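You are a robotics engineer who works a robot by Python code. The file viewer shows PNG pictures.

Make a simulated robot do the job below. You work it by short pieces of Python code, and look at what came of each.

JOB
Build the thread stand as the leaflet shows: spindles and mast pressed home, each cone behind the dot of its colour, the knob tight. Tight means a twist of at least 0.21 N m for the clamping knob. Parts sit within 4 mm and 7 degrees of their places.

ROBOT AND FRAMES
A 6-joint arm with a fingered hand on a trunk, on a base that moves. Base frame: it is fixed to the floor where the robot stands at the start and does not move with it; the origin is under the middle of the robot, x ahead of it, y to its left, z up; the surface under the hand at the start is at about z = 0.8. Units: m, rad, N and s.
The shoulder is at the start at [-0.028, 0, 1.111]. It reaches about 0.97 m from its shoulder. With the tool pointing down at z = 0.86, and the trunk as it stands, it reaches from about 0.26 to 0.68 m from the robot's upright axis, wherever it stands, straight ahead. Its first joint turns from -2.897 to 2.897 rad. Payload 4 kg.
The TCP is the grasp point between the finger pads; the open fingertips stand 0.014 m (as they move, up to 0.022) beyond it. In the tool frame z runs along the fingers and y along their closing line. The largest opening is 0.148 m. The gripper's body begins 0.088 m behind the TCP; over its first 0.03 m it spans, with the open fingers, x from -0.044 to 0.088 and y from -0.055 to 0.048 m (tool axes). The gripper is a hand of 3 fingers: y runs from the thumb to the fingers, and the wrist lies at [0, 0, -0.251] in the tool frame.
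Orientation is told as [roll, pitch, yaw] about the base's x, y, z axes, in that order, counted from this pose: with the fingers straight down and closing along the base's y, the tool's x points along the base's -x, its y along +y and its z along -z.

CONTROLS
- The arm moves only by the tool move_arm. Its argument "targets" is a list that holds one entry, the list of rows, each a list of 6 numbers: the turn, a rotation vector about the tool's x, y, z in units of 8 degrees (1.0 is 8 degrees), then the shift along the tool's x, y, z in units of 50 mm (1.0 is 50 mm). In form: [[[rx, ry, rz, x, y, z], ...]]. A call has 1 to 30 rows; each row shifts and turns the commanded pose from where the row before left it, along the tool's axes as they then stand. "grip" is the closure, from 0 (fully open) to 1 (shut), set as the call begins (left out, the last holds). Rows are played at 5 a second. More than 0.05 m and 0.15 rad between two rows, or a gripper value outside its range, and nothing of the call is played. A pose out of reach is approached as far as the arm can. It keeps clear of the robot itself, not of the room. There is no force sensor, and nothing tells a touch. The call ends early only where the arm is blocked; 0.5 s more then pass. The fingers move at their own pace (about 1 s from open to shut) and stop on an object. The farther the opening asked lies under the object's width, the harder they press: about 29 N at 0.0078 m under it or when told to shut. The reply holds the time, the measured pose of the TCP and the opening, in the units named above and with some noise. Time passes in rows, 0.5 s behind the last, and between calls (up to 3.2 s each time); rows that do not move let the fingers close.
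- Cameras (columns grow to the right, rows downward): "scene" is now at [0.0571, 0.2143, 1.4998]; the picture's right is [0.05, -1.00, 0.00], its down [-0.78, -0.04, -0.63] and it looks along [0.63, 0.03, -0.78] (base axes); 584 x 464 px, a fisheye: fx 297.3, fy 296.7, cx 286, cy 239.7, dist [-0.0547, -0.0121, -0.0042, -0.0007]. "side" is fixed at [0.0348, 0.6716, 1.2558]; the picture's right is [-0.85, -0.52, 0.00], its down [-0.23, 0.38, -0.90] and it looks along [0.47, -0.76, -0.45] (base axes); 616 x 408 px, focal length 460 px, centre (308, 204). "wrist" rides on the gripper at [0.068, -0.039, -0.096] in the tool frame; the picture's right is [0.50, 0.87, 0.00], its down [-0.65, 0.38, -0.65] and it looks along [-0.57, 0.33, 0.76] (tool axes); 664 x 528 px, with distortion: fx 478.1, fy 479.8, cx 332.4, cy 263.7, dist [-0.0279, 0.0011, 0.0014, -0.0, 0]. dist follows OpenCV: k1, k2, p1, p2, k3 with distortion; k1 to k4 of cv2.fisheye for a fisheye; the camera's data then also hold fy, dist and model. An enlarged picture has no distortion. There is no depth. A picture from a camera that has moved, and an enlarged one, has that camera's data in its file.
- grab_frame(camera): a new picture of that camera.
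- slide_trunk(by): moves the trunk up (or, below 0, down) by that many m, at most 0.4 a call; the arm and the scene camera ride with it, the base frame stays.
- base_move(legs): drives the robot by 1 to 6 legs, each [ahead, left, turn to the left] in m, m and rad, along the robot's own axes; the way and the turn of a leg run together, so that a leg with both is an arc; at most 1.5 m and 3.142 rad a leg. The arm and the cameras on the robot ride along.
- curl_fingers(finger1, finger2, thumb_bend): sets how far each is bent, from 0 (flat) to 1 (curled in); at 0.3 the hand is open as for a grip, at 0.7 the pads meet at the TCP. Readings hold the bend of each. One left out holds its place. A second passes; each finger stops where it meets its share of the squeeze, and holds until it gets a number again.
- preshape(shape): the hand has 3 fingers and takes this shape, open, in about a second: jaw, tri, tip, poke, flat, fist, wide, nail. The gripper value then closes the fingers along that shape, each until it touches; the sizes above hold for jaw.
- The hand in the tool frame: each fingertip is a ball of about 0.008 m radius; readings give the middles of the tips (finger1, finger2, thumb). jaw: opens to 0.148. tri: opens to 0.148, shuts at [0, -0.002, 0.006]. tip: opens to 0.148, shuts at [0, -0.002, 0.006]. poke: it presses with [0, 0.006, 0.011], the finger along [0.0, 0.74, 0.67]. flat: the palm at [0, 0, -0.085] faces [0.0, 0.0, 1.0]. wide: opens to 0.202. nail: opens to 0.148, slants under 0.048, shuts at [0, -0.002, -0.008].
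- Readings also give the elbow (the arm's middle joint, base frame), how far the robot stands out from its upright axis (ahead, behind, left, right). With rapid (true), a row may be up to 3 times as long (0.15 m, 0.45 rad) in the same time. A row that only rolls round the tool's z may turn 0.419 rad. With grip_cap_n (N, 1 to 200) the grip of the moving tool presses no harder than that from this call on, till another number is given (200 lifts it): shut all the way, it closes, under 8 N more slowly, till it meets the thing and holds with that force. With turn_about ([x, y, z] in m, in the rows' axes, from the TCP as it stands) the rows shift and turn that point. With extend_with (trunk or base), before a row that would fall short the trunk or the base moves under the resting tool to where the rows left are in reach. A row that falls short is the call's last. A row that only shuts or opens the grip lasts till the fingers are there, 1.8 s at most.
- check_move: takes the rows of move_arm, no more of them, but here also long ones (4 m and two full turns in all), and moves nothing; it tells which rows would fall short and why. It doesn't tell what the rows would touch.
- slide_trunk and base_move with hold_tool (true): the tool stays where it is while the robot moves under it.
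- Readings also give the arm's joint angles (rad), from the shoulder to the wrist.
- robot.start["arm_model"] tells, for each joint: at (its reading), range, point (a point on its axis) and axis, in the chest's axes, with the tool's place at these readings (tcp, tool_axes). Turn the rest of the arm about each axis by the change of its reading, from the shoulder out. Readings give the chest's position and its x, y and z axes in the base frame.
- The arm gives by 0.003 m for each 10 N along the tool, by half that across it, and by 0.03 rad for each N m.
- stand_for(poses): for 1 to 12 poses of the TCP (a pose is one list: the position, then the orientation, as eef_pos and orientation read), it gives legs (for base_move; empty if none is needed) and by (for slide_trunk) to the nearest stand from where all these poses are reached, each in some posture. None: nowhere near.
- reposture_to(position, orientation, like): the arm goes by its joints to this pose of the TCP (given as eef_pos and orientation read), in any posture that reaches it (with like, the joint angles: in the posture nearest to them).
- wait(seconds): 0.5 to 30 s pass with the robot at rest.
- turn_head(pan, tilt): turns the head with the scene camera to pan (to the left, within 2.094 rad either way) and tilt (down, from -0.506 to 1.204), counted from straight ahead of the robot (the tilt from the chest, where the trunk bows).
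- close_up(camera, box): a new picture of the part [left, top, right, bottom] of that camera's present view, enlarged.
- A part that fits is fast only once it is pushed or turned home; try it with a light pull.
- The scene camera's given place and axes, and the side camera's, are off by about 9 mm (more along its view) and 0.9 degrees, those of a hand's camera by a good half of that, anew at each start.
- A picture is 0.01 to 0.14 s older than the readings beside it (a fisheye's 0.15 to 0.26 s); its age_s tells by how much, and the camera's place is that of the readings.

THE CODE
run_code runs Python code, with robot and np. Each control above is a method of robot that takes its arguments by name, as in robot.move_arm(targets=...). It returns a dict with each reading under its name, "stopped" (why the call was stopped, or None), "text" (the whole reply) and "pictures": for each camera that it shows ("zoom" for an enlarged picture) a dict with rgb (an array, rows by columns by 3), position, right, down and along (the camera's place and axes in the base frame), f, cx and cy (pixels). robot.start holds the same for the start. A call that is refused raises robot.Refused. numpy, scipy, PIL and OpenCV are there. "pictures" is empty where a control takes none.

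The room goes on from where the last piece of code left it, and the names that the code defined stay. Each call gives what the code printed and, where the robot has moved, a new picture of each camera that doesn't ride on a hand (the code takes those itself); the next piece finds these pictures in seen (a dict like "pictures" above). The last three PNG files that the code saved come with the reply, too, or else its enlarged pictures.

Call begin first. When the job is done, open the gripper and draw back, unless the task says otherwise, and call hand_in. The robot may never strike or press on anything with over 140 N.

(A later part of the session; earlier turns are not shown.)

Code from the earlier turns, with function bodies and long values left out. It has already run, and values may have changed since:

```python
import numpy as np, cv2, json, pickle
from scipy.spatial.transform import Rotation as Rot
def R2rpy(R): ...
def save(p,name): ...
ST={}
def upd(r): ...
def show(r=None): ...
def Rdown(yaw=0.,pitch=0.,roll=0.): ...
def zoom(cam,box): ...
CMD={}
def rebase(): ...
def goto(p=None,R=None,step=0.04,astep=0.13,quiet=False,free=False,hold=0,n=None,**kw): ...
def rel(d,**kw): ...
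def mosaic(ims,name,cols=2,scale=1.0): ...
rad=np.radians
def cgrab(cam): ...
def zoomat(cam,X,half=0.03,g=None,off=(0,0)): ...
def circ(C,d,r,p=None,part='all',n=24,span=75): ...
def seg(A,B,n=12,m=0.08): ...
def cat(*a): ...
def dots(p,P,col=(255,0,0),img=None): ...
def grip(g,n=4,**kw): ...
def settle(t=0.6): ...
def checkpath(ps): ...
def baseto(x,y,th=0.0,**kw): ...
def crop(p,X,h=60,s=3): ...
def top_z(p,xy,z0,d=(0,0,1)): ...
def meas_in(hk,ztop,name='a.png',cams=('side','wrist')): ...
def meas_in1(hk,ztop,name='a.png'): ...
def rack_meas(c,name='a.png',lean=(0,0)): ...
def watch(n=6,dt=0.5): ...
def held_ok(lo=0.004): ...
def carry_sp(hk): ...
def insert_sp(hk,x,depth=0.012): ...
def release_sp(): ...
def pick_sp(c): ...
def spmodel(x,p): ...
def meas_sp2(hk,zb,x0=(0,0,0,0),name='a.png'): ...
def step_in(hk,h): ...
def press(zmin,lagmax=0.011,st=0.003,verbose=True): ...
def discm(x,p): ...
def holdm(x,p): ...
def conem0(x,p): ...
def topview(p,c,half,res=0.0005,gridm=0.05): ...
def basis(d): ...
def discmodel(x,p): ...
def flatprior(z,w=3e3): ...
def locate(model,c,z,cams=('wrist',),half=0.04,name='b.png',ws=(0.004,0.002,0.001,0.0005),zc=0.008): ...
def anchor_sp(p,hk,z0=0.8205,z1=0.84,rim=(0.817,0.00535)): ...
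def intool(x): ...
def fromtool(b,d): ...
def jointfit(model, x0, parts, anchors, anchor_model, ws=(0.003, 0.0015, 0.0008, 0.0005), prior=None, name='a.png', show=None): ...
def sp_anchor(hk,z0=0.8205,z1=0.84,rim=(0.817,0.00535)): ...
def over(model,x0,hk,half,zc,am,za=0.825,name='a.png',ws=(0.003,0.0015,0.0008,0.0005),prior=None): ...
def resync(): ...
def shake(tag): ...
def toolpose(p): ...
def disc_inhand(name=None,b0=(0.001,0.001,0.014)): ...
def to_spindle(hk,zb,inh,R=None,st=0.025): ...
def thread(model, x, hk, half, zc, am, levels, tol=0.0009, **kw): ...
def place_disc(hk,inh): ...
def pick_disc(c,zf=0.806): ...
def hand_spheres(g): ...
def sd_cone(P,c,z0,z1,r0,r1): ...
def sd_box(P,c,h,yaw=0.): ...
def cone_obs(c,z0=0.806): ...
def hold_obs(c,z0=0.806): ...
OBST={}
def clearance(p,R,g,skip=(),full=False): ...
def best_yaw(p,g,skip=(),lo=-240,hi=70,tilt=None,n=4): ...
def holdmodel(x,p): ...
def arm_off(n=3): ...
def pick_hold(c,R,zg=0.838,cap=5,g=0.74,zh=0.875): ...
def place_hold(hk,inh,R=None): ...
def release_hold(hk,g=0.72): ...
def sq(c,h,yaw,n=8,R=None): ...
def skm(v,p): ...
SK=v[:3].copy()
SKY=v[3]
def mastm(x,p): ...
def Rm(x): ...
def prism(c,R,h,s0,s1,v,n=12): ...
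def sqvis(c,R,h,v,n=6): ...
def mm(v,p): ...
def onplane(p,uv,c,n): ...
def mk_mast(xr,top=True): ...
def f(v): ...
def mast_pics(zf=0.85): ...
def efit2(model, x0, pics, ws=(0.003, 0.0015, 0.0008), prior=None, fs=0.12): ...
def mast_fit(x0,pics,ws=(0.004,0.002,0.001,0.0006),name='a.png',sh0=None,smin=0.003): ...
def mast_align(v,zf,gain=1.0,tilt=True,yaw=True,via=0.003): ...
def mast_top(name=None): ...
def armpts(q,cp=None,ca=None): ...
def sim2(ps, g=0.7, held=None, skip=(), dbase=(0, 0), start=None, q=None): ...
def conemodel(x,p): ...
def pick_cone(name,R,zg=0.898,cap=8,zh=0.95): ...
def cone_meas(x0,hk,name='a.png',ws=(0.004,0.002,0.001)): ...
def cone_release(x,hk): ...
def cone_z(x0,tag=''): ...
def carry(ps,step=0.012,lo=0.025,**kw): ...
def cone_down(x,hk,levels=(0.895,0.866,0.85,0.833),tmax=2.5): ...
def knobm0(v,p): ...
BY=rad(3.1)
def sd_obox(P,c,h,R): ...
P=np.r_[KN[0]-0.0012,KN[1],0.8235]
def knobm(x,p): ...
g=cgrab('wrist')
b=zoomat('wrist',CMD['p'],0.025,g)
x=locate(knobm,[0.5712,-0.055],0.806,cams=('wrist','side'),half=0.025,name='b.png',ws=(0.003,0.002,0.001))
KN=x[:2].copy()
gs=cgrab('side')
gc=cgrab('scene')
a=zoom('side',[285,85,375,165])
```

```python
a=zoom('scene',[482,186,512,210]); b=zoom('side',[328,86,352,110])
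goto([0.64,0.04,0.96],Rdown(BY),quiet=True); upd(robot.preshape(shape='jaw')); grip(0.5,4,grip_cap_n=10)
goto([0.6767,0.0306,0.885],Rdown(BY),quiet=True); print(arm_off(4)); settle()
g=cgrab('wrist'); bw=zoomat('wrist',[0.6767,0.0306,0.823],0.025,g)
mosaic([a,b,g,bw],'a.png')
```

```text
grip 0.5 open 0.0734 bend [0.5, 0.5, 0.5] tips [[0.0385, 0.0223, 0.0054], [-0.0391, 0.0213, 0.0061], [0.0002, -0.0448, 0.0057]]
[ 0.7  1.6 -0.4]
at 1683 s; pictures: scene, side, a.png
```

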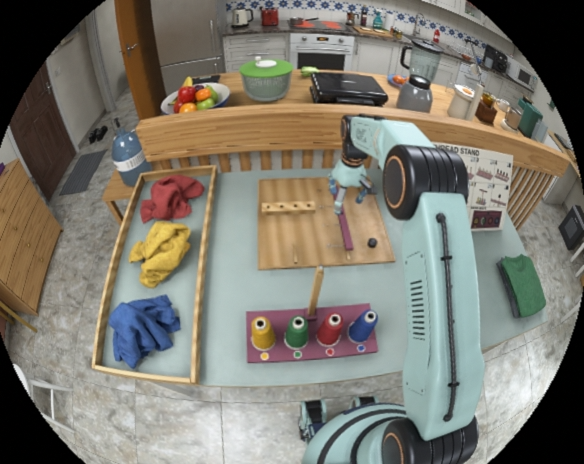

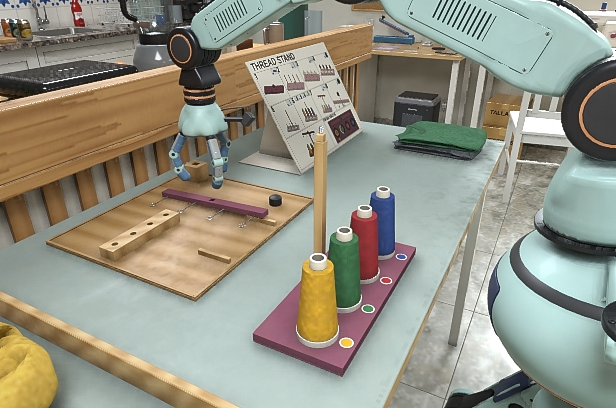

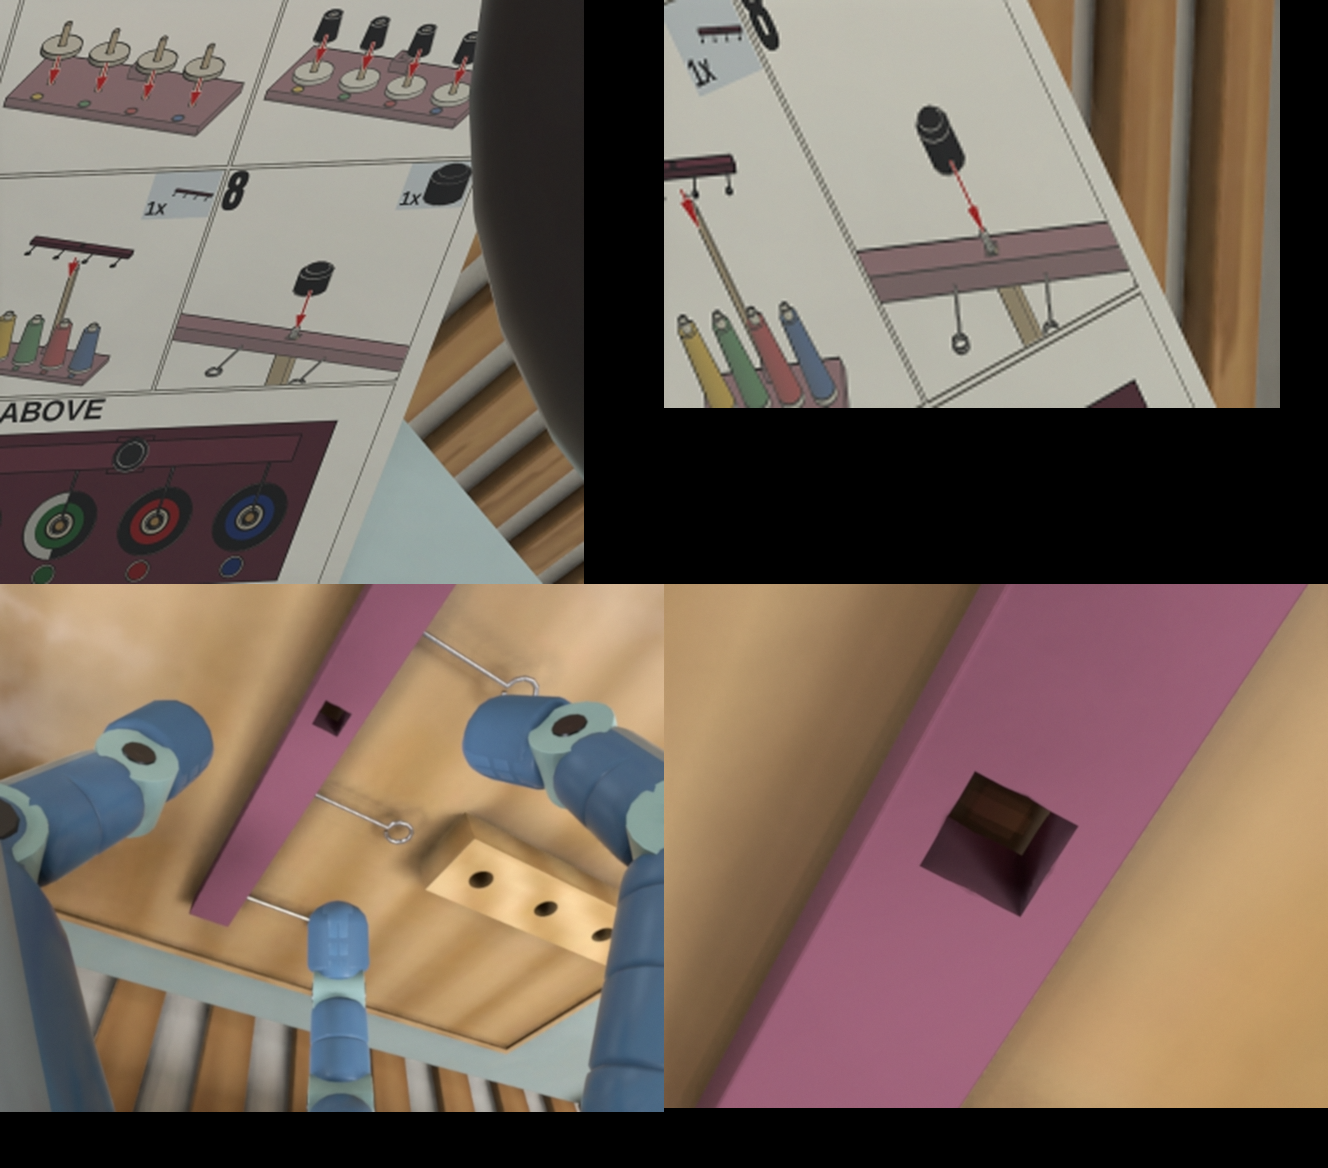

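```python
def barR(x): return Rot.from_euler('ZYX',x[3:6]).as_matrix()   # bar axes: x along, y toward the wires, z up; origin: top of hole
def mk_bar(xr,dims=None,wires=True,smin=0.0):
    def m(x,p):
        hw,hl,th,hh=(x[6:10] if dims is None else dims); c=np.array(x[:3]); R=barR(x); v=barR(xr).T@(p['position']-np.array(xr[:3])); W=lambda *a: c+R@np.array(a)
        parts=[]
        for sy in (1,-1):
            for a,b,n in [(-hl,-0.035,16),(-0.035,0.035,12),(0.035,hl,16)]:
                parts.append(seg(W(a,sy*hw,0),W(b,sy*hw,0),n,0.03))
                if sy*v[1]>0.02: parts.append(seg(W(a,sy*hw,-th),W(b,sy*hw,-th),n,0.03))
            parts.append(seg(W(sy*hl,-hw,0),W(sy*hl,hw,0),6))
        parts.append(sq(c,hh,0,6,R))
        return cat(*parts)
    return m
gs=cgrab('side'); bp=[g,bw,zoomat('side',[0.73,0.034,0.82],0.06,gs),zoomat('side',[0.61,0.03,0.82],0.06,gs)]
for p,i in zip(bp,(0,0,1,1)): p['i']=i
x0=np.r_[0.6767,0.0306,0.8235,BY,rad(2.2),0,0.01,0.134,0.012,0.0054]; m=mk_bar(x0)
def bm(v,p):
    P,T=m(v,p); return P+v[10+3*p['i']:13+3*p['i']],T
v,info=efit2(bm,np.r_[x0,np.zeros(6)],bp,ws=(0.003,0.0015,0.0008,0.0005),prior=lambda v:np.r_[v[10:]/0.0007*0.15,(v[6]-0.01)*300])
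print(v,np.degrees(v[3:6]),info); BX=v[:6].copy(); BD=v[6:10].copy()
mosaic([dots(p,bm(v,p)[0]) for p in bp],'a.png')
```

```text
[ 0.6762  0.0304  0.8239  0.0592  0.0442  0.0003  0.0109  0.135   0.0114  0.0053 -0.0001 -0.0001 -0.      0.0001  0.0001  0.    ] [3.3931 2.5338 0.0155] [(119, 168, 0.99), (56, 168, 1.0), (137, 168, 0.96), (132, 168, 0.98)]
at 1683 s; pictures: a.png
```

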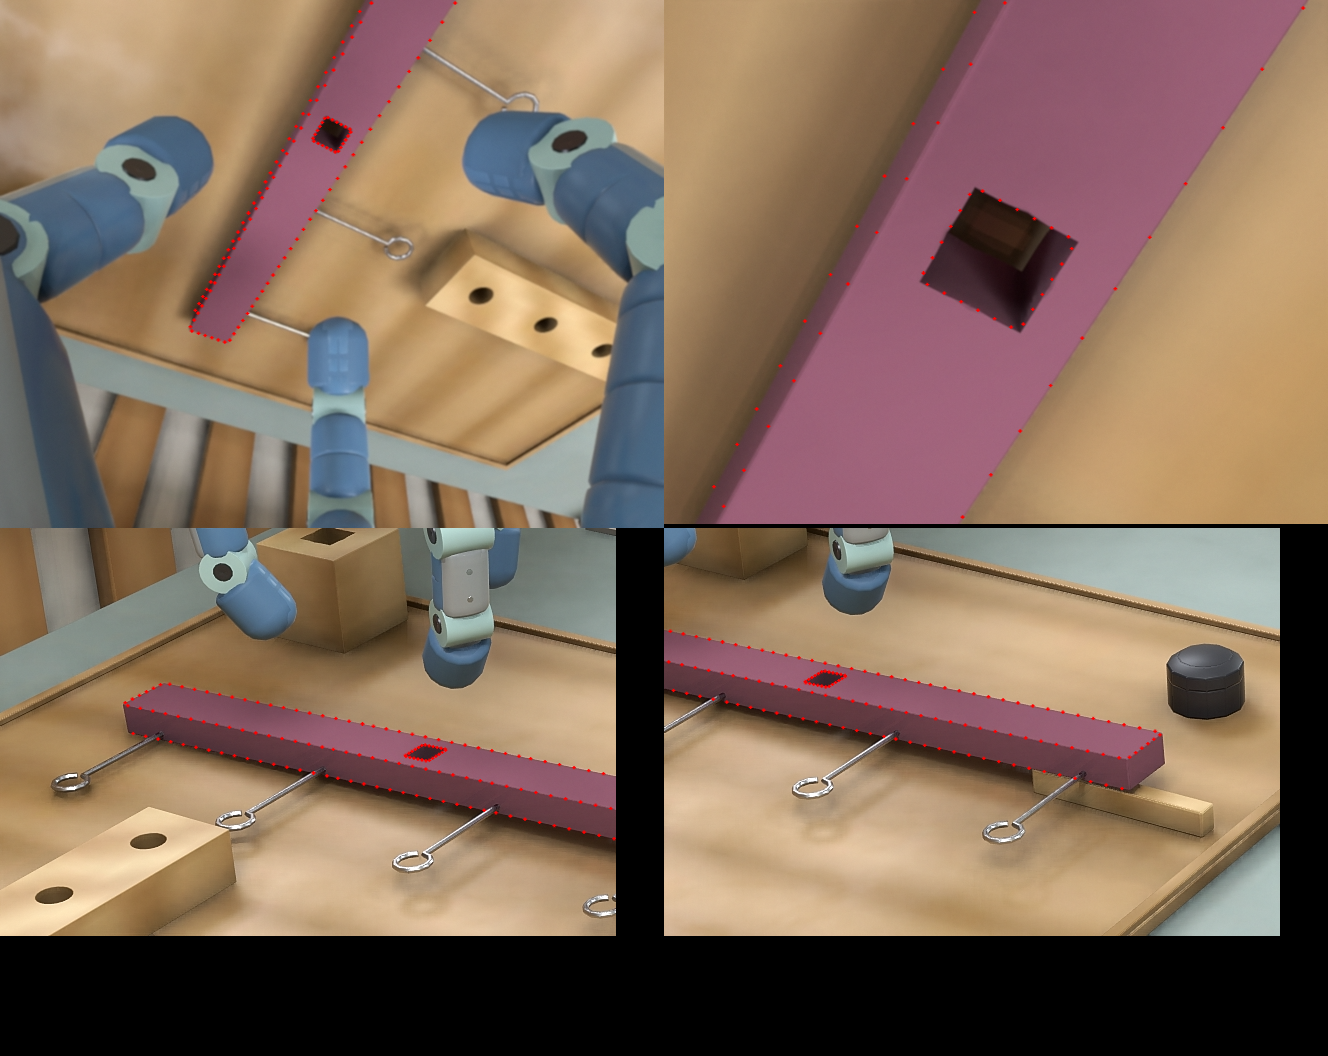

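```python
BD=np.array([0.011,0.135,0.0117,0.0053]); RB=barR(BX); RBT=RB@Rdown(-np.pi); P=BX[:3]+RB@[0,-0.006,0.0]
path=[([0.66,0.03,0.92],Rdown(rad(-60))),([0.66,0.03,0.92],Rdown(rad(-120))),([0.66,0.03,0.92],RBT),(P+RB[:,2]*0.03,RBT),(P,RBT)]
OBST['knob']=lambda P_: sd_cone(P_,KN,0.806,0.824,0.0135,0.0135)
sim2(path,0.55,None,('bar',)); t=checkpath(path); print(t)
grip(0.55,2,grip_cap_n=10)
for p,R in path[:4]: goto(p,R,quiet=True)
print(arm_off(6)); goto(path[3][0],quiet=True); goto(P,step=0.006); settle()
g0=cgrab('wrist'); a=zoomat('side',P,0.04)
grip(1.0,16,grip_cap_n=6); settle()
g=cgrab('wrist'); b=zoomat('side',P,0.04); m=mk_bar(BX,BD)
mosaic([dots(p,m(BX,p)[0]) for p in (g0,a,g,b)],'a.png')
```

```text
[0.66 0.03 0.92] q [-0.04  0.8   1.11 -0.01  1.08 -0.47] err 0.0 hand (57.3, 'wires') arm (141, 'mast') held 
[0.66 0.03 0.92] q [-0.04  0.8   1.11 -0.01  1.08  0.57] err 0.0 hand (87.9, 'rack') arm (164, 'mast') held 
[0.66 0.03 0.92] q [-0.04  0.84  1.04 -0.01  1.16  1.56] err 0.0 hand (89.2, 'wires') arm (155, 'mast') held 
[0.678 0.024 0.854] q [-0.03  0.99  0.93 -0.01  1.12  1.55] err 0.0 hand (37.7, 'wires') arm (121, 'mast') held 
[0.677 0.024 0.824] q [-0.03  1.03  0.94 -0.01  1.07  1.55] err 0.0 hand (22.7, 'wires') arm (111, 'mast') held 
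('every row is in reach', 11)
grip 0.55 open 0.0643 bend [0.52, 0.52, 0.53] tips [[0.0346, 0.0199, 0.0059], [-0.0343, 0.0201, 0.0061], [0.0, -0.0407, 0.006]]
[ 1.4 -0.6 -0.1]
goto [0.6765 0.0244 0.8239] err mm [-1.2 -1.6  0.3] ang [0.001 0.003 0.002] open 0.0656
grip 1.0 open 0.0285 bend [0.66, 0.65, 0.61] tips [[0.0123, 0.0087, 0.0047], [-0.0169, 0.0095, 0.0044], [-0.0001, -0.0253, 0.0059]]
at 1702 s; pictures: scene, side, a.png
```

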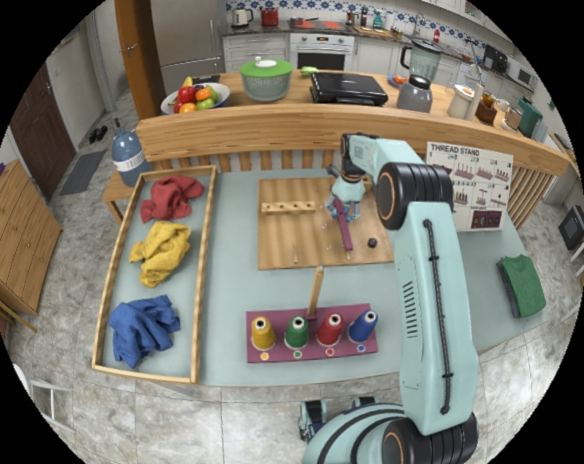

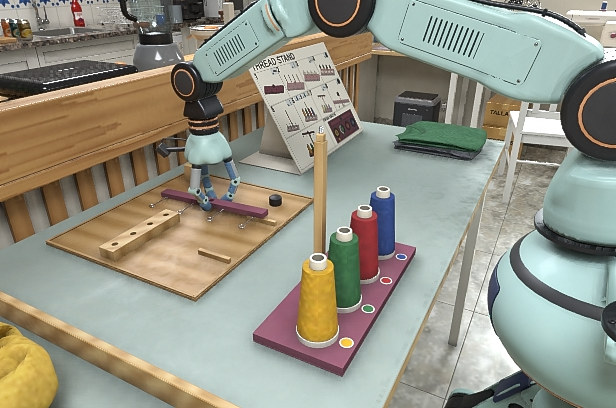

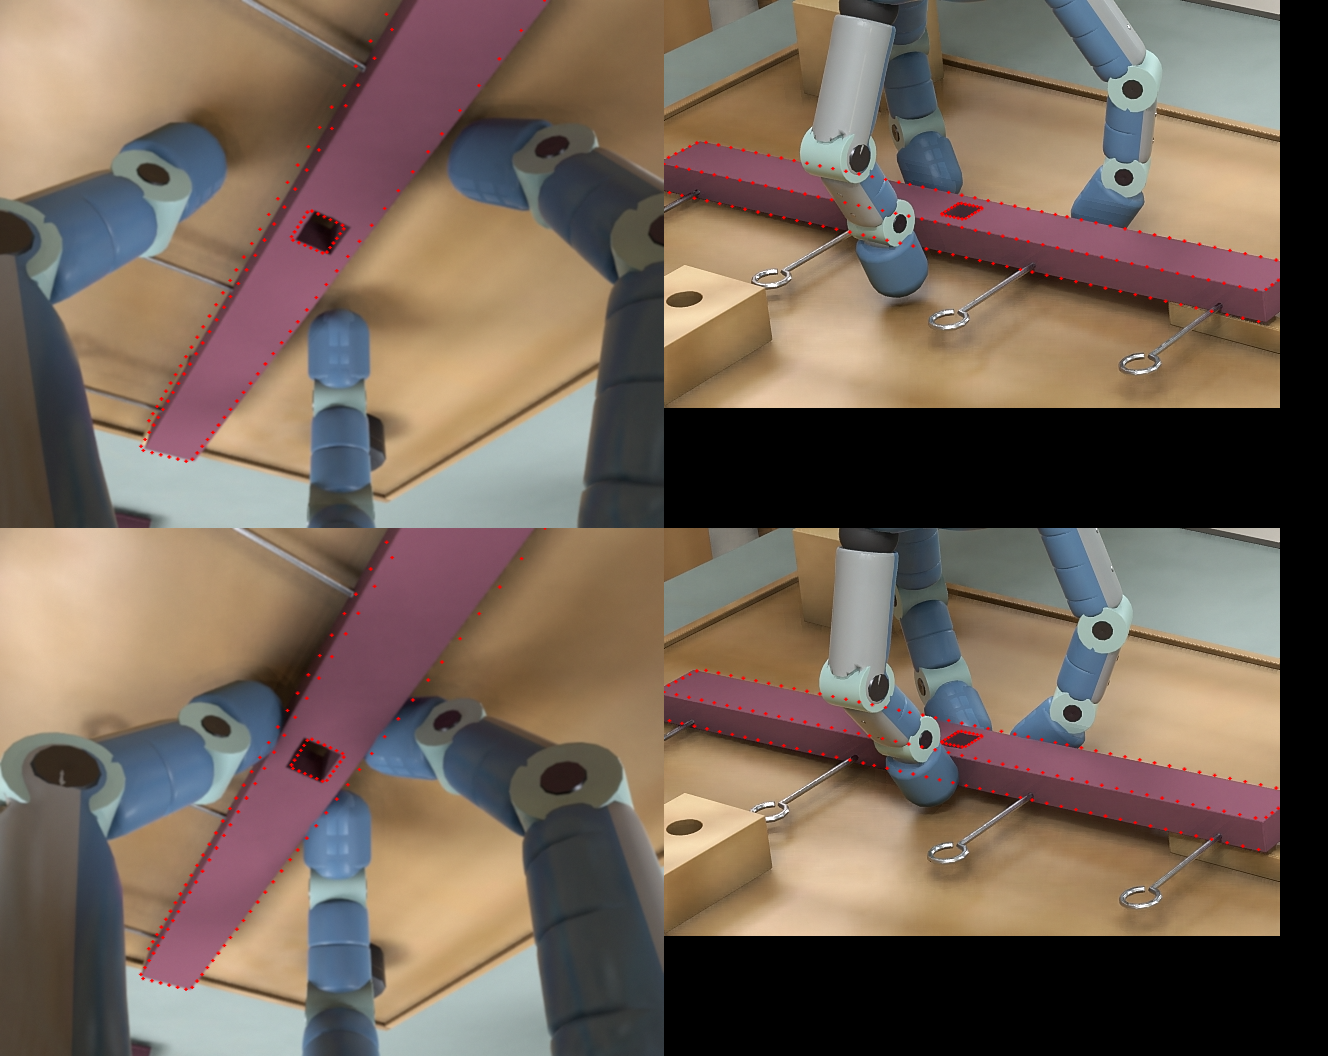

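```python
def bar_in(x): return ST['R'].T@(np.array(x[:3])-ST['p']),ST['R'].T@barR(x)
def bar_out(b,Rb,p=None,R=None):
    p=ST['p'] if p is None else p; R=ST['R'] if R is None else R
    return np.r_[p+R@b,Rot.from_matrix(R@Rb).as_euler('ZYX')]
def bar_meas(x0,ws=(0.004,0.002,0.001,0.0005),name='a.png',extra=None):
    gs=cgrab('side'); gw=cgrab('wrist'); c=np.array(x0[:3]); R=barR(x0); m=mk_bar(x0,BD)
    pics=[gw,zoomat('wrist',c,0.025,gw),zoomat('side',c+R[:,0]*0.07,0.05,gs),zoomat('side',c-R[:,0]*0.07,0.05,gs)]
    for p,i in zip(pics,(0,0,1,1)): p['i']=i
    def bm(v,p):
        P,T=m(v,p); return (P+v[6:9] if p['i']==0 else P),T
    v,info=efit2(bm,np.r_[x0[:6],0,0,0],pics,ws=ws,prior=lambda v:v[6:]/0.0007*0.15)
    b,Rb=bar_in(np.r_[v[:3]+v[6:9],v[3:6]])
    print('bar',v[:3],'ypr',np.round(np.degrees(v[3:6]),2),'sh',np.round(v[6:]*1000,1),'in tool mm',np.round(b*1000,1),np.round(np.degrees(Rot.from_matrix(Rb@np.diag([1,-1,-1.])).as_rotvec()),1),info,ST['r']['fingertips'])
    if name: mosaic([dots(p,bm(v,p)[0]) for p in pics],name)
    return v[:6],(b,Rb)
x,inb=bar_meas(BX,name=None)
rel([0,0,0.015],step=0.004); settle(); x,inb=bar_meas(bar_out(*inb),name=None)
settle(2.0); x,inb=bar_meas(bar_out(*inb))
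```

```text
bar [0.6768 0.0315 0.8236] ypr [ 4.04  2.25 -1.09] sh [-1.5 -0.3 -0. ] in tool mm [ 0.5 -8.3  0.9] [-1.1  0.3 -0.4] [(123, 168, 0.98), (61, 168, 0.9), (126, 168, 0.87), (122, 168, 0.87)] [[0.0123, 0.0087, 0.0047], [-0.0169, 0.0095, 0.0044], [-0.0001, -0.0253, 0.0059]]
goto [0.6765 0.0244 0.8389] err mm [-1.6  0.1 -0.2] ang [-0.     0.001  0.002] open 0.0284
bar [0.6755 0.0319 0.8385] ypr [ 3.74  1.27 -1.21] sh [-1.5  0.6 -1.3] in tool mm [-0.2 -8.   1.4] [-1.2  1.3 -0.2] [(124, 168, 0.96), (61, 168, 0.9), (125, 168, 0.94), (121, 168, 0.94)] [[0.0123, 0.0087, 0.0047], [-0.0169, 0.0095, 0.0044], [-0.0001, -0.0253, 0.0059]]
bar [0.6755 0.0319 0.8386] ypr [ 3.74  1.27 -1.2 ] sh [-1.6  0.6 -1.3] in tool mm [-0.3 -8.   1.4] [-1.2  1.3 -0.2] [(124, 168, 0.95), (61, 168, 0.9), (125, 168, 0.93), (121, 168, 0.94)] [[0.0123, 0.0087, 0.0047], [-0.0169, 0.0095, 0.0044], [-0.0001, -0.0253, 0.0059]]
at 1705 s; pictures: scene, side, a.png
```

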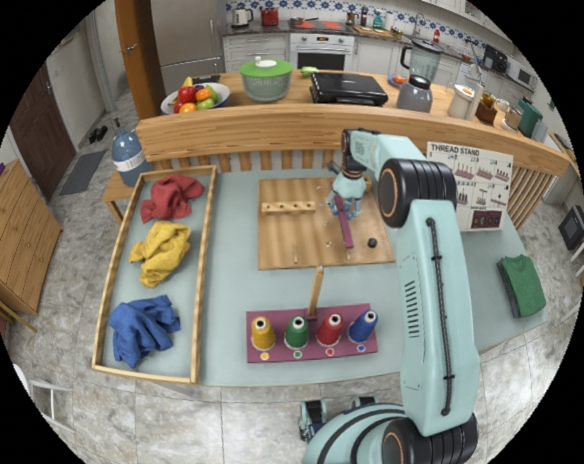

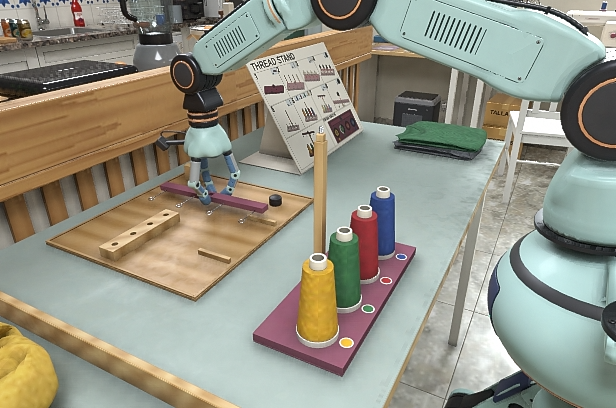

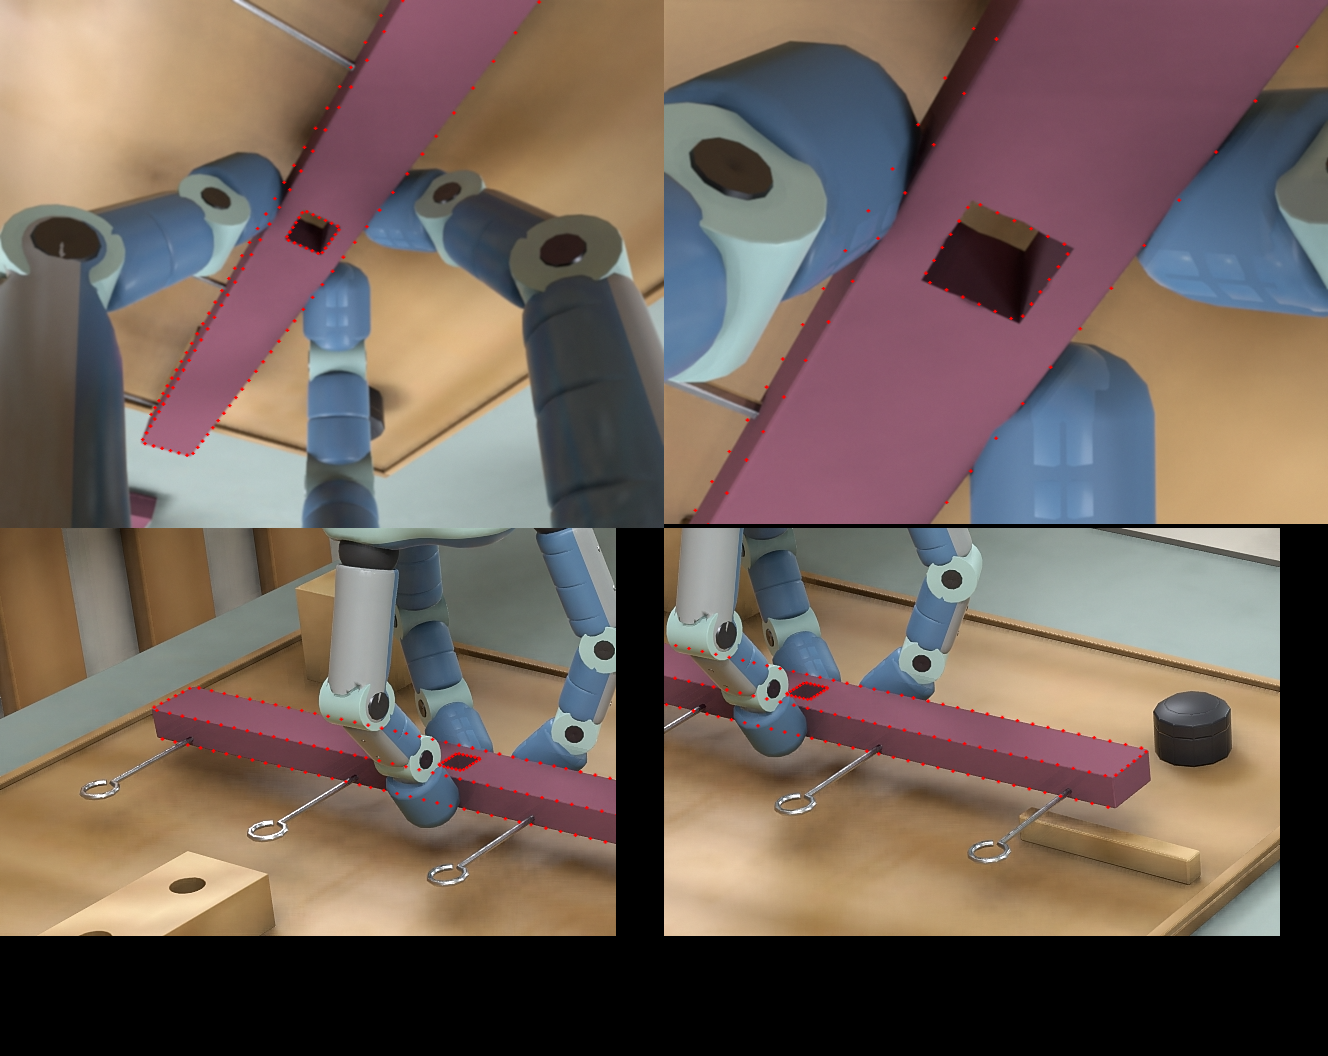

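```python
del OBST['bar']; del OBST['wires']
RT=Rot.from_euler('z',SKY+np.pi/2).as_matrix()      # bar axes when in place
RF=RT@inb[1].T; print(np.degrees(R2rpy(RF)))
BARH=np.array([np.r_[inb[0]+inb[1]@[s,0,-0.006],0.013] for s in np.linspace(-0.13,0.13,14)]+[np.r_[inb[0]+inb[1]@[s,w,-0.011],0.007] for s in (-0.117,-0.039,0.039,0.117) for w in (0.03,0.057)])
PF=np.r_[SK[:2],1.087]-RF@inb[0]
path=[([0.67,0.025,0.875],CMD['R']),([0.60,0.06,0.875],CMD['R']),([0.57,0.10,0.875],RF),([0.50,0.142,0.90],RF),([0.48,0.142,1.10],RF),(PF+[0,0,0.01],RF),(PF,RF)]
sim2(path,0.8,BARH); t=checkpath(path); print(t)
ok=carry([(np.array(p),R) for p,R in path],step=0.012,lo=0.02)
if ok: settle(); x,inb=bar_meas(bar_out(*inb))
```

```text
[ -1.2061  -1.3082 -86.465 ]
[0.67  0.025 0.875] q [-0.03  0.93  0.99 -0.01  1.12  1.55] err 0.0 hand (57.1, 'rack') arm (126, 'mast') held (18, 'rack')
[0.6   0.06  0.875] q [-0.1   0.74  1.39 -0.01  0.91  1.62] err 0.0 hand (68.7, 'rack') arm (149, 'mast') held (24, 'rack')
[0.57  0.1   0.875] q [-0.18  0.68  1.53 -0.06  0.82  0.17] err 0.0 hand (81.2, 'rack') arm (132, 'mast') held (24, 'rack')
[0.5   0.142 0.9  ] q [-0.29  0.52  1.77 -0.09  0.75  0.3 ] err 0.0 hand (84.9, 'mast') arm (112, 'mast') held (43, 'knob')
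[0.48  0.142 1.1  ] q [-0.32  0.21  1.63 -0.07  1.2   0.29] err 0.0 hand (72.9, 'mast') arm (124, 'mast') held (60, 'mast')
[0.355 0.142 1.098] q [-0.44 -0.08  2.03 -0.08  1.09  0.42] err 0.0 hand (18.2, 'mast') arm (233, 'mast') held (12, 'mast')
[0.355 0.142 1.088] q [-0.44 -0.07  2.05 -0.09  1.06  0.42] err 0.0 hand (9.7, 'mast') arm (223, 'mast') held (2, 'mast')
('every row is in reach', 12)
[0.67  0.025 0.875] 0.0284 [[0.0123, 0.0087, 0.0047], [-0.0169, 0.0095, 0.0044], [-0.0001, -0.0253, 0.0059]]
[0.6   0.06  0.875] 0.0284 [[0.0123, 0.0087, 0.0047], [-0.0169, 0.0095, 0.0044], [-0.0001, -0.0253, 0.0059]]
[0.57  0.1   0.875] 0.0284 [[0.0123, 0.0087, 0.0047], [-0.0173, 0.0091, 0.0051], [-0.0001, -0.0253, 0.0059]]
[0.5   0.142 0.9  ] 0.0283 [[0.0123, 0.0087, 0.0047], [-0.0173, 0.0091, 0.0051], [-0.0001, -0.0253, 0.0059]]
[0.48  0.142 1.1  ] 0.0283 [[0.0123, 0.0087, 0.0047], [-0.0173, 0.0091, 0.0051], [-0.0001, -0.0253, 0.0059]]
[0.355 0.142 1.098] 0.0283 [[0.0123, 0.0087, 0.0047], [-0.0173, 0.0091, 0.0051], [-0.0001, -0.0253, 0.0059]]
[0.355 0.142 1.088] 0.0283 [[0.0123, 0.0087, 0.0047], [-0.0173, 0.0091, 0.0051], [-0.0001, -0.0253, 0.0059]]
bar [0.346  0.1405 1.0867] ypr [93.82 -0.2  -0.32] sh [-1.3  1.2 -0.9] in tool mm [ 0.9 -9.2  2.2] [-1.8  1.4 -0.2] [(125, 168, 0.95), (64, 168, 0.89), (136, 168, 0.91), (114, 168, 0.92)] [[0.0123, 0.0087, 0.0047], [-0.0173, 0.0091, 0.0051], [-0.0001, -0.0253, 0.0059]]
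at 1724 s; pictures: scene, side, a.png
```

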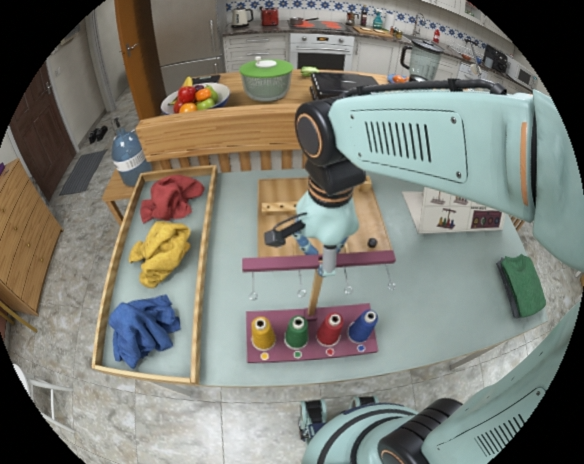

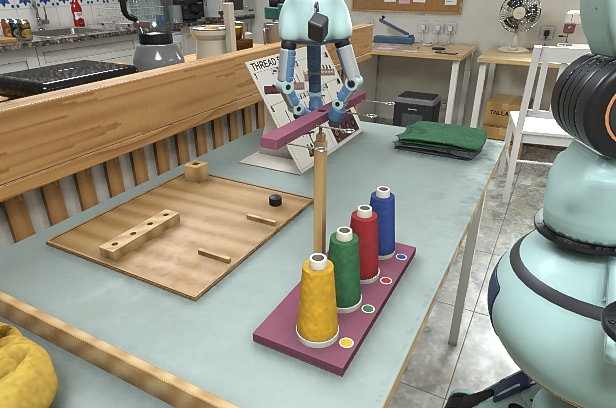

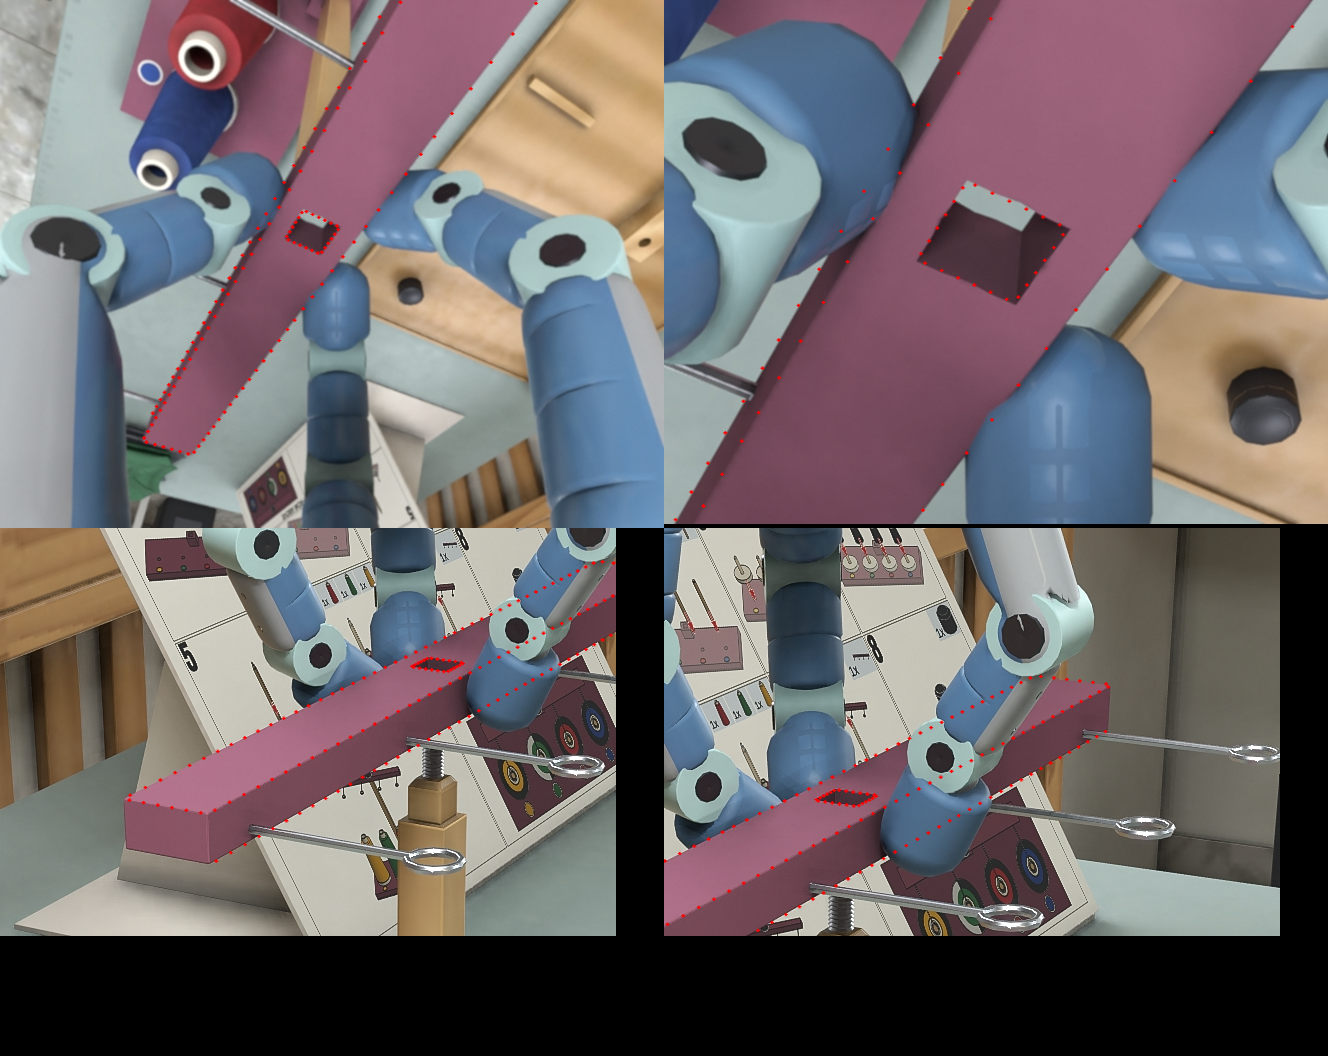

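```python
def bar_align(x,ztop,gain=1.0,rot=True,tgt=None):
    tgt=SK[:2] if tgt is None else tgt
    dR=RT@barR(x).T if rot else np.eye(3); c=np.r_[x[:2]+(tgt-x[:2])*gain,ztop]
    p=c+dR@(CMD['p']-x[:3]); R=dR@CMD['R']
    goto(np.r_[p[:2],CMD['p'][2]-min(0.0015,CMD['p'][2]-p[2])],R,quiet=True); goto(p,R,step=0.003,quiet=True); settle()
    return np.r_[c,Rot.from_matrix(dR@barR(x)).as_euler('ZYX')]
x1=bar_align(x,1.080); x,inb=bar_meas(x1,ws=(0.002,0.001,0.0005),name=None)
x1=bar_align(x,1.0695,0.8,rot=False); x,inb=bar_meas(x1,ws=(0.002,0.001,0.0005))
```

```text
bar [0.3459 0.1418 1.0805] ypr [93.84 -0.22 -0.21] sh [-0.7  1.4 -0.6] in tool mm [ 0.8 -8.2  1.2] [-1.6  1.4 -0.2] [(124, 168, 0.98), (63, 168, 0.9), (135, 168, 0.93), (116, 168, 0.92)] [[0.0123, 0.0087, 0.0047], [-0.0173, 0.0091, 0.0051], [-0.0001, -0.0253, 0.0059]]
bar [0.3461 0.1418 1.0699] ypr [93.92 -0.24 -0.26] sh [-0.7  0.7 -0.5] in tool mm [ 0.6 -7.1  1. ] [-1.7  1.4 -0.3] [(124, 168, 0.96), (63, 168, 0.92), (135, 168, 0.93), (116, 168, 0.96)] [[0.0123, 0.0087, 0.0047], [-0.0173, 0.0091, 0.0051], [-0.0001, -0.0253, 0.0059]]
at 1728 s; pictures: scene, side, a.png
```

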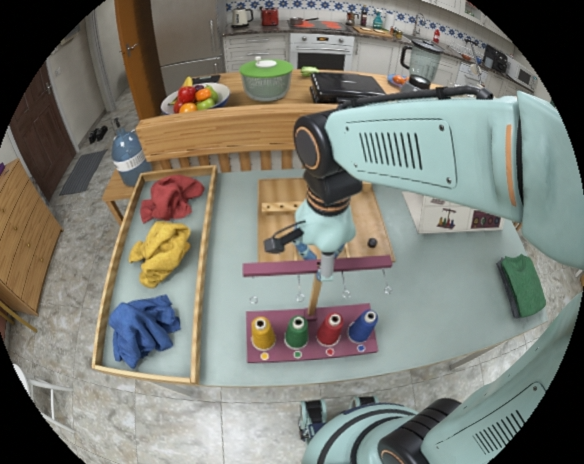

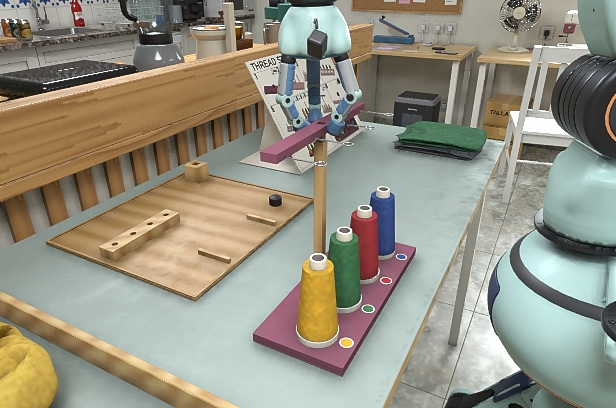

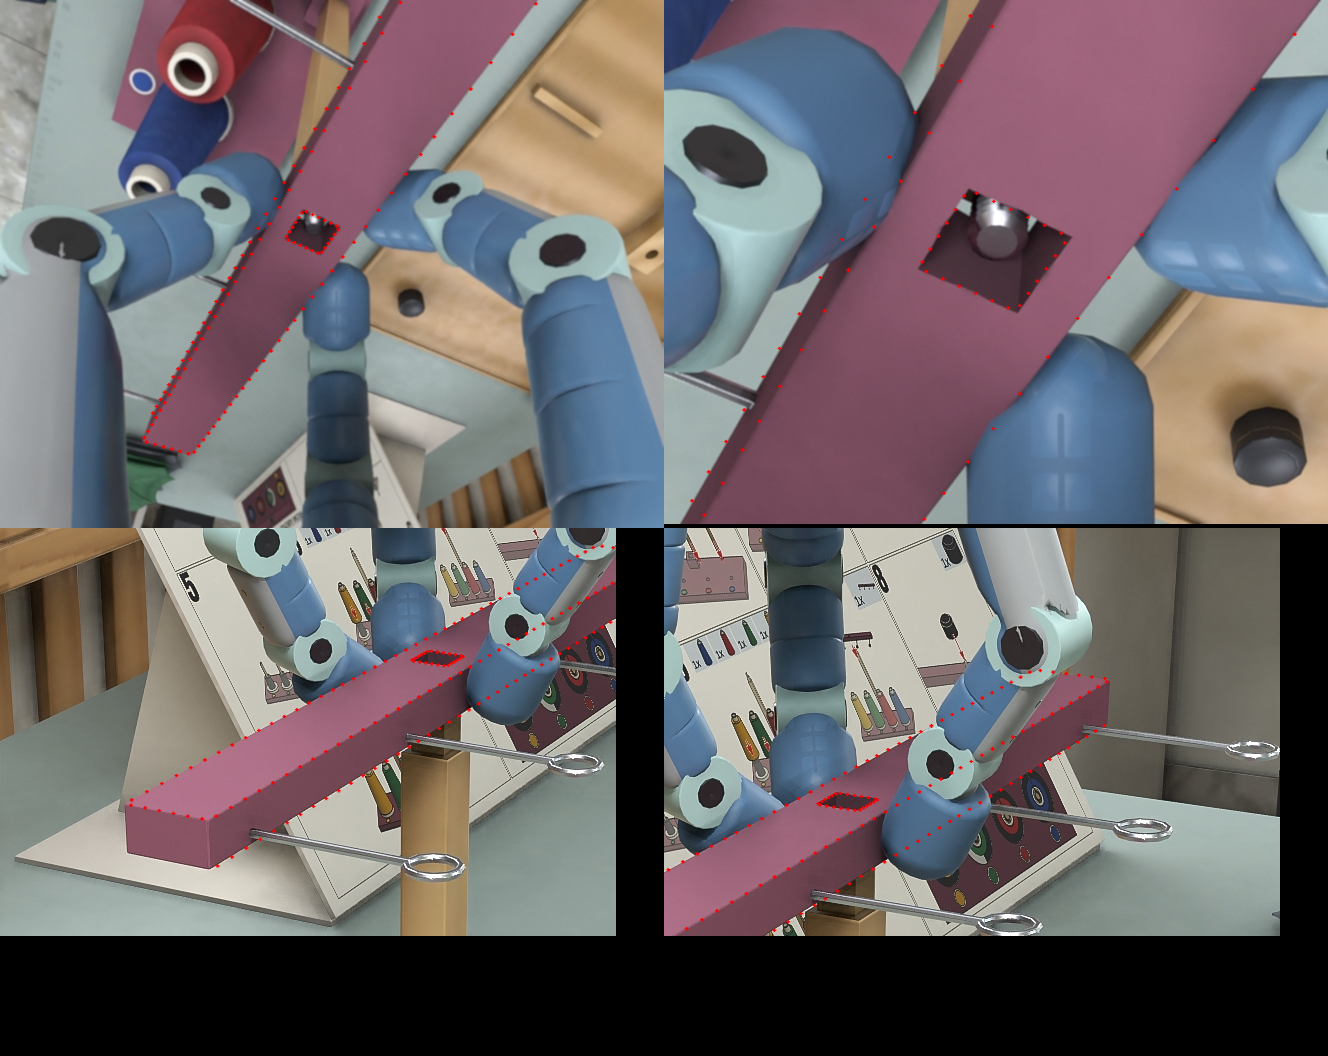

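```python
gw=cgrab('wrist'); p=zoomat('wrist',x[:3],0.012,gw)
xh,info=efit2(lambda v,pp: sq([v[0],v[1],x[2]],0.0053,x[3],10),x[:2],[p],ws=(0.002,0.001,0.0005))
xs,info2=efit2(lambda v,pp: cat(circ([v[0],v[1],1.0657],[0,0,1],0.0021,pp,'all',16),circ([v[0],v[1],1.0647],[0,0,1],0.003,pp,'far',10,80)),xh+(SK[:2]-x[:2]),[p],ws=(0.0008,0.0005,0.0003))
print('stud - hole mm',np.round((xs-xh)*1000,2),'by side camera',np.round((SK[:2]-x[:2])*1000,2),info,info2)
save(dots(p,np.r_[sq([xh[0],xh[1],x[2]],0.0053,x[3],10)[0],circ([xs[0],xs[1],1.0657],[0,0,1],0.0021,p,'all',16)[0]]),'b.png')
e=xs-xh
if np.linalg.norm(e)<0.0012:
    for zt_ in (1.0655,1.062,1.059):
        x1=bar_align(x,zt_,0.7,rot=False); x,inb=bar_meas(x1,ws=(0.003,0.001,0.0005))
        if x[2]-zt_>0.002: print('did not follow'); break
```

```text
stud - hole mm [ 0.4  -0.07] by side camera [ 0.44 -0.16] [(40, 40, 1.0)] [(14, 26, 1.0)]
bar [0.3432 0.1427 1.0674] ypr [94.2   0.03 -0.76] sh [2.2 1.  1.1] in tool mm [ 0.6 -9.9 -2.8] [-2.2  1.2 -0.5] [(117, 168, 0.84), (61, 168, 0.9), (68, 168, 0.66), (64, 168, 0.64)] [[0.0123, 0.0087, 0.0047], [-0.0164, 0.0084, 0.0047], [-0.0001, -0.0253, 0.0059]]
bar [0.348  0.1396 1.0609] ypr [93.25  1.18 -2.59] sh [-0.4  0.7  0.6] in tool mm [-1.1 -8.9 -0.6] [-4.1  0.3  0.4] [(126, 168, 0.97), (60, 168, 0.97), (136, 168, 0.93), (113, 168, 0.93)] [[0.009, 0.01, 0.0036], [-0.0141, 0.0094, 0.0033], [-0.0001, -0.0253, 0.0059]]
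bar [0.3475 0.1402 1.0599] ypr [93.07  1.85 -3.77] sh [-1.2  0.8 -1. ] in tool mm [-0.3 -8.3 -0.4] [-5.1 -0.4  0.6] [(127, 168, 0.95), (62, 168, 0.94), (132, 168, 0.89), (111, 168, 0.88)] [[0.009, 0.01, 0.0036], [-0.015, 0.0086, 0.0027], [-0.0001, -0.0253, 0.0059]]
at 1733 s; pictures: scene, side, b.png, a.png
```

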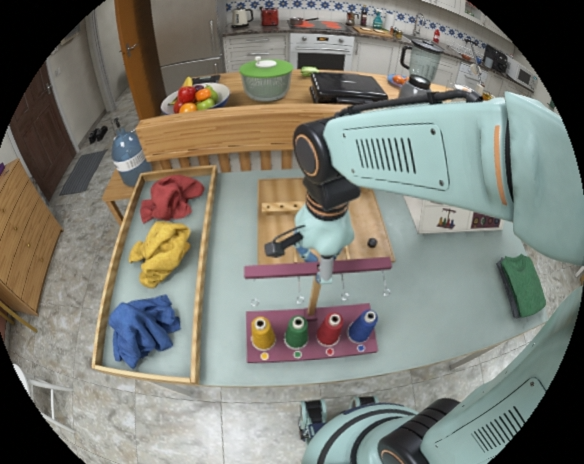

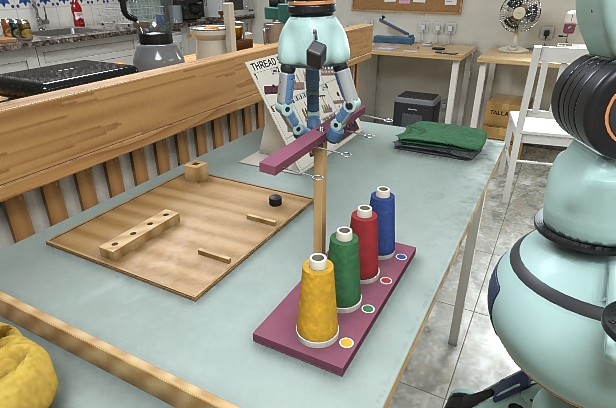

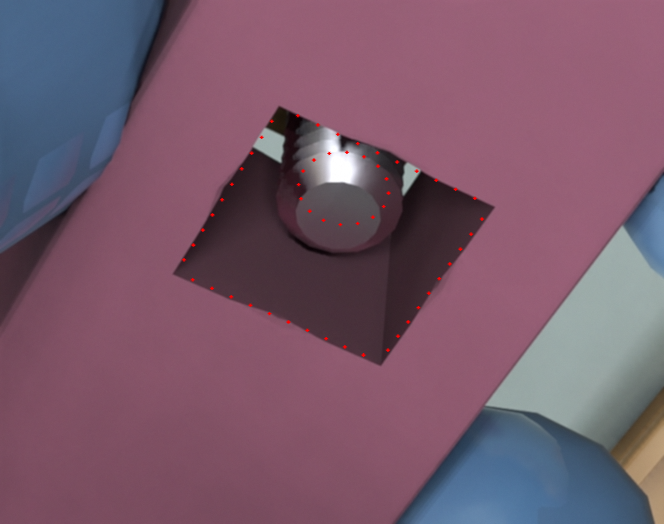

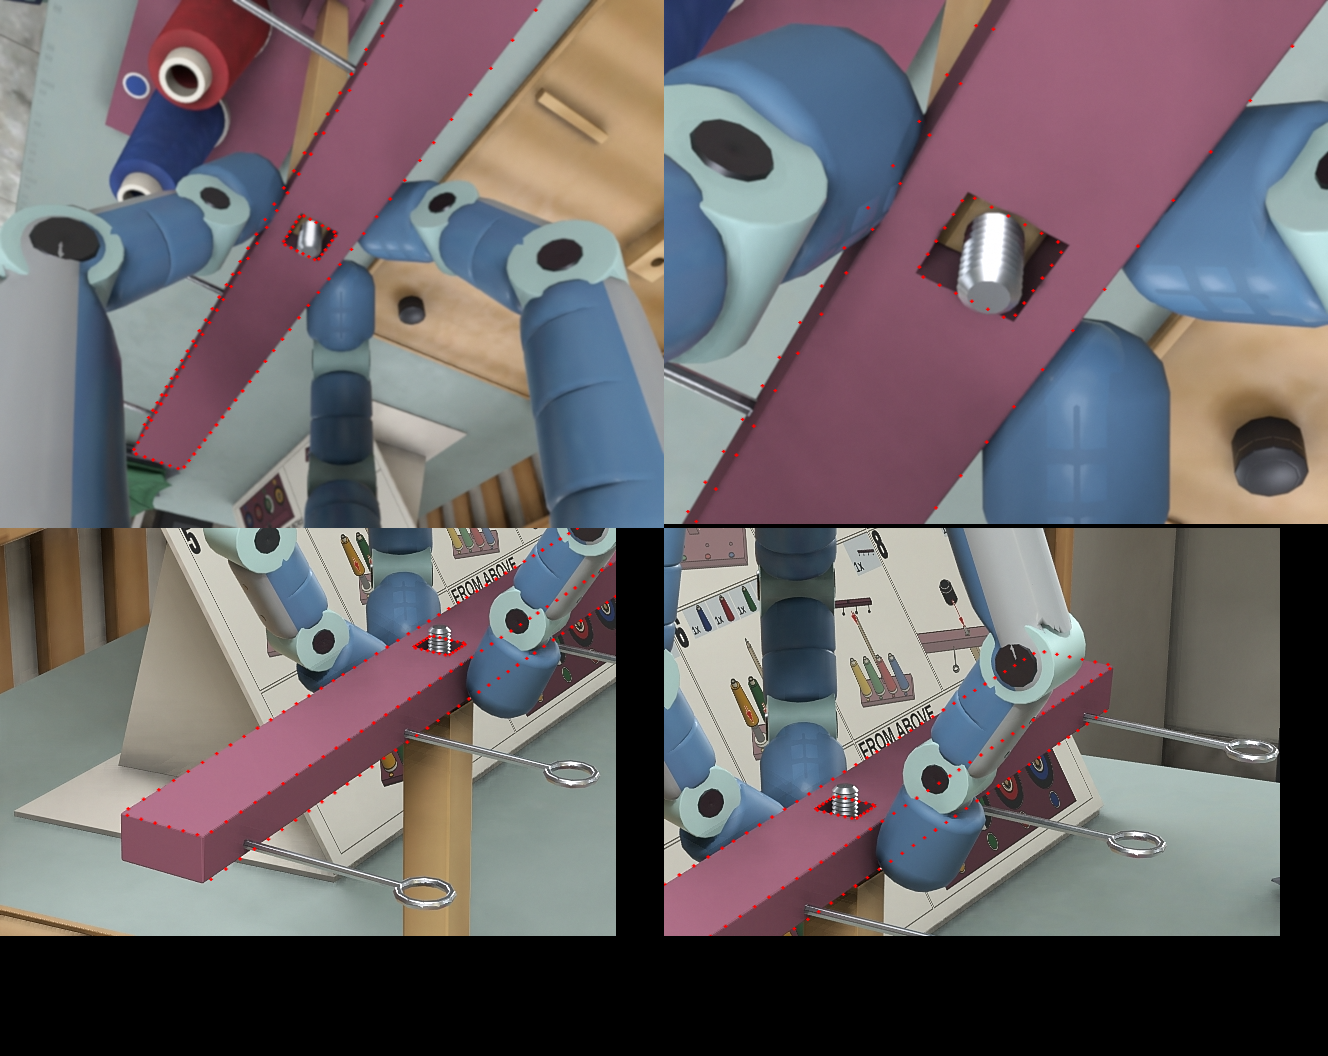

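```python
print(CMD['p'],ST['p'],np.degrees(R2rpy(CMD['R'])),ST['r']['orientation'])
dR=Rot.from_rotvec(Rot.from_matrix(RT@barR(x).T).as_rotvec()*0.7).as_matrix(); c=x[:3]-[0,0,0.008]
p=c+dR@(CMD['p']-c); p[:2]+=np.array([0.3546,0.1421])-CMD['p'][:2]
goto(p,dR@CMD['R'],n=3); settle()
x,inb=bar_meas(np.r_[SK[:2],x[2],Rot.from_matrix(dR@barR(x)).as_euler('ZYX')],ws=(0.004,0.002,0.001,0.0005))
```

```text
[0.3573 0.144  1.0587] [0.3545 0.1418 1.0584] [ -1.5254  -1.5128 -86.5626] [-0.024, -0.025, -1.507]
goto [0.3549 0.142  1.0583] err mm [-1.1  0.7  1.1] ang [ 0.    -0.006  0.006] open 0.029
bar [0.3462 0.1414 1.0601] ypr [93.6   1.82 -0.7 ] sh [-0.7  0.9 -0.2] in tool mm [ 0.1 -8.3  0.1] [-4.5 -1.6  0.7] [(127, 168, 0.94), (62, 168, 0.92), (132, 168, 0.87), (112, 168, 0.91)] [[0.009, 0.01, 0.0036], [-0.0157, 0.0101, 0.0027], [0.0007, -0.0237, 0.0055]]
at 1734 s; pictures: scene, side, a.png
```

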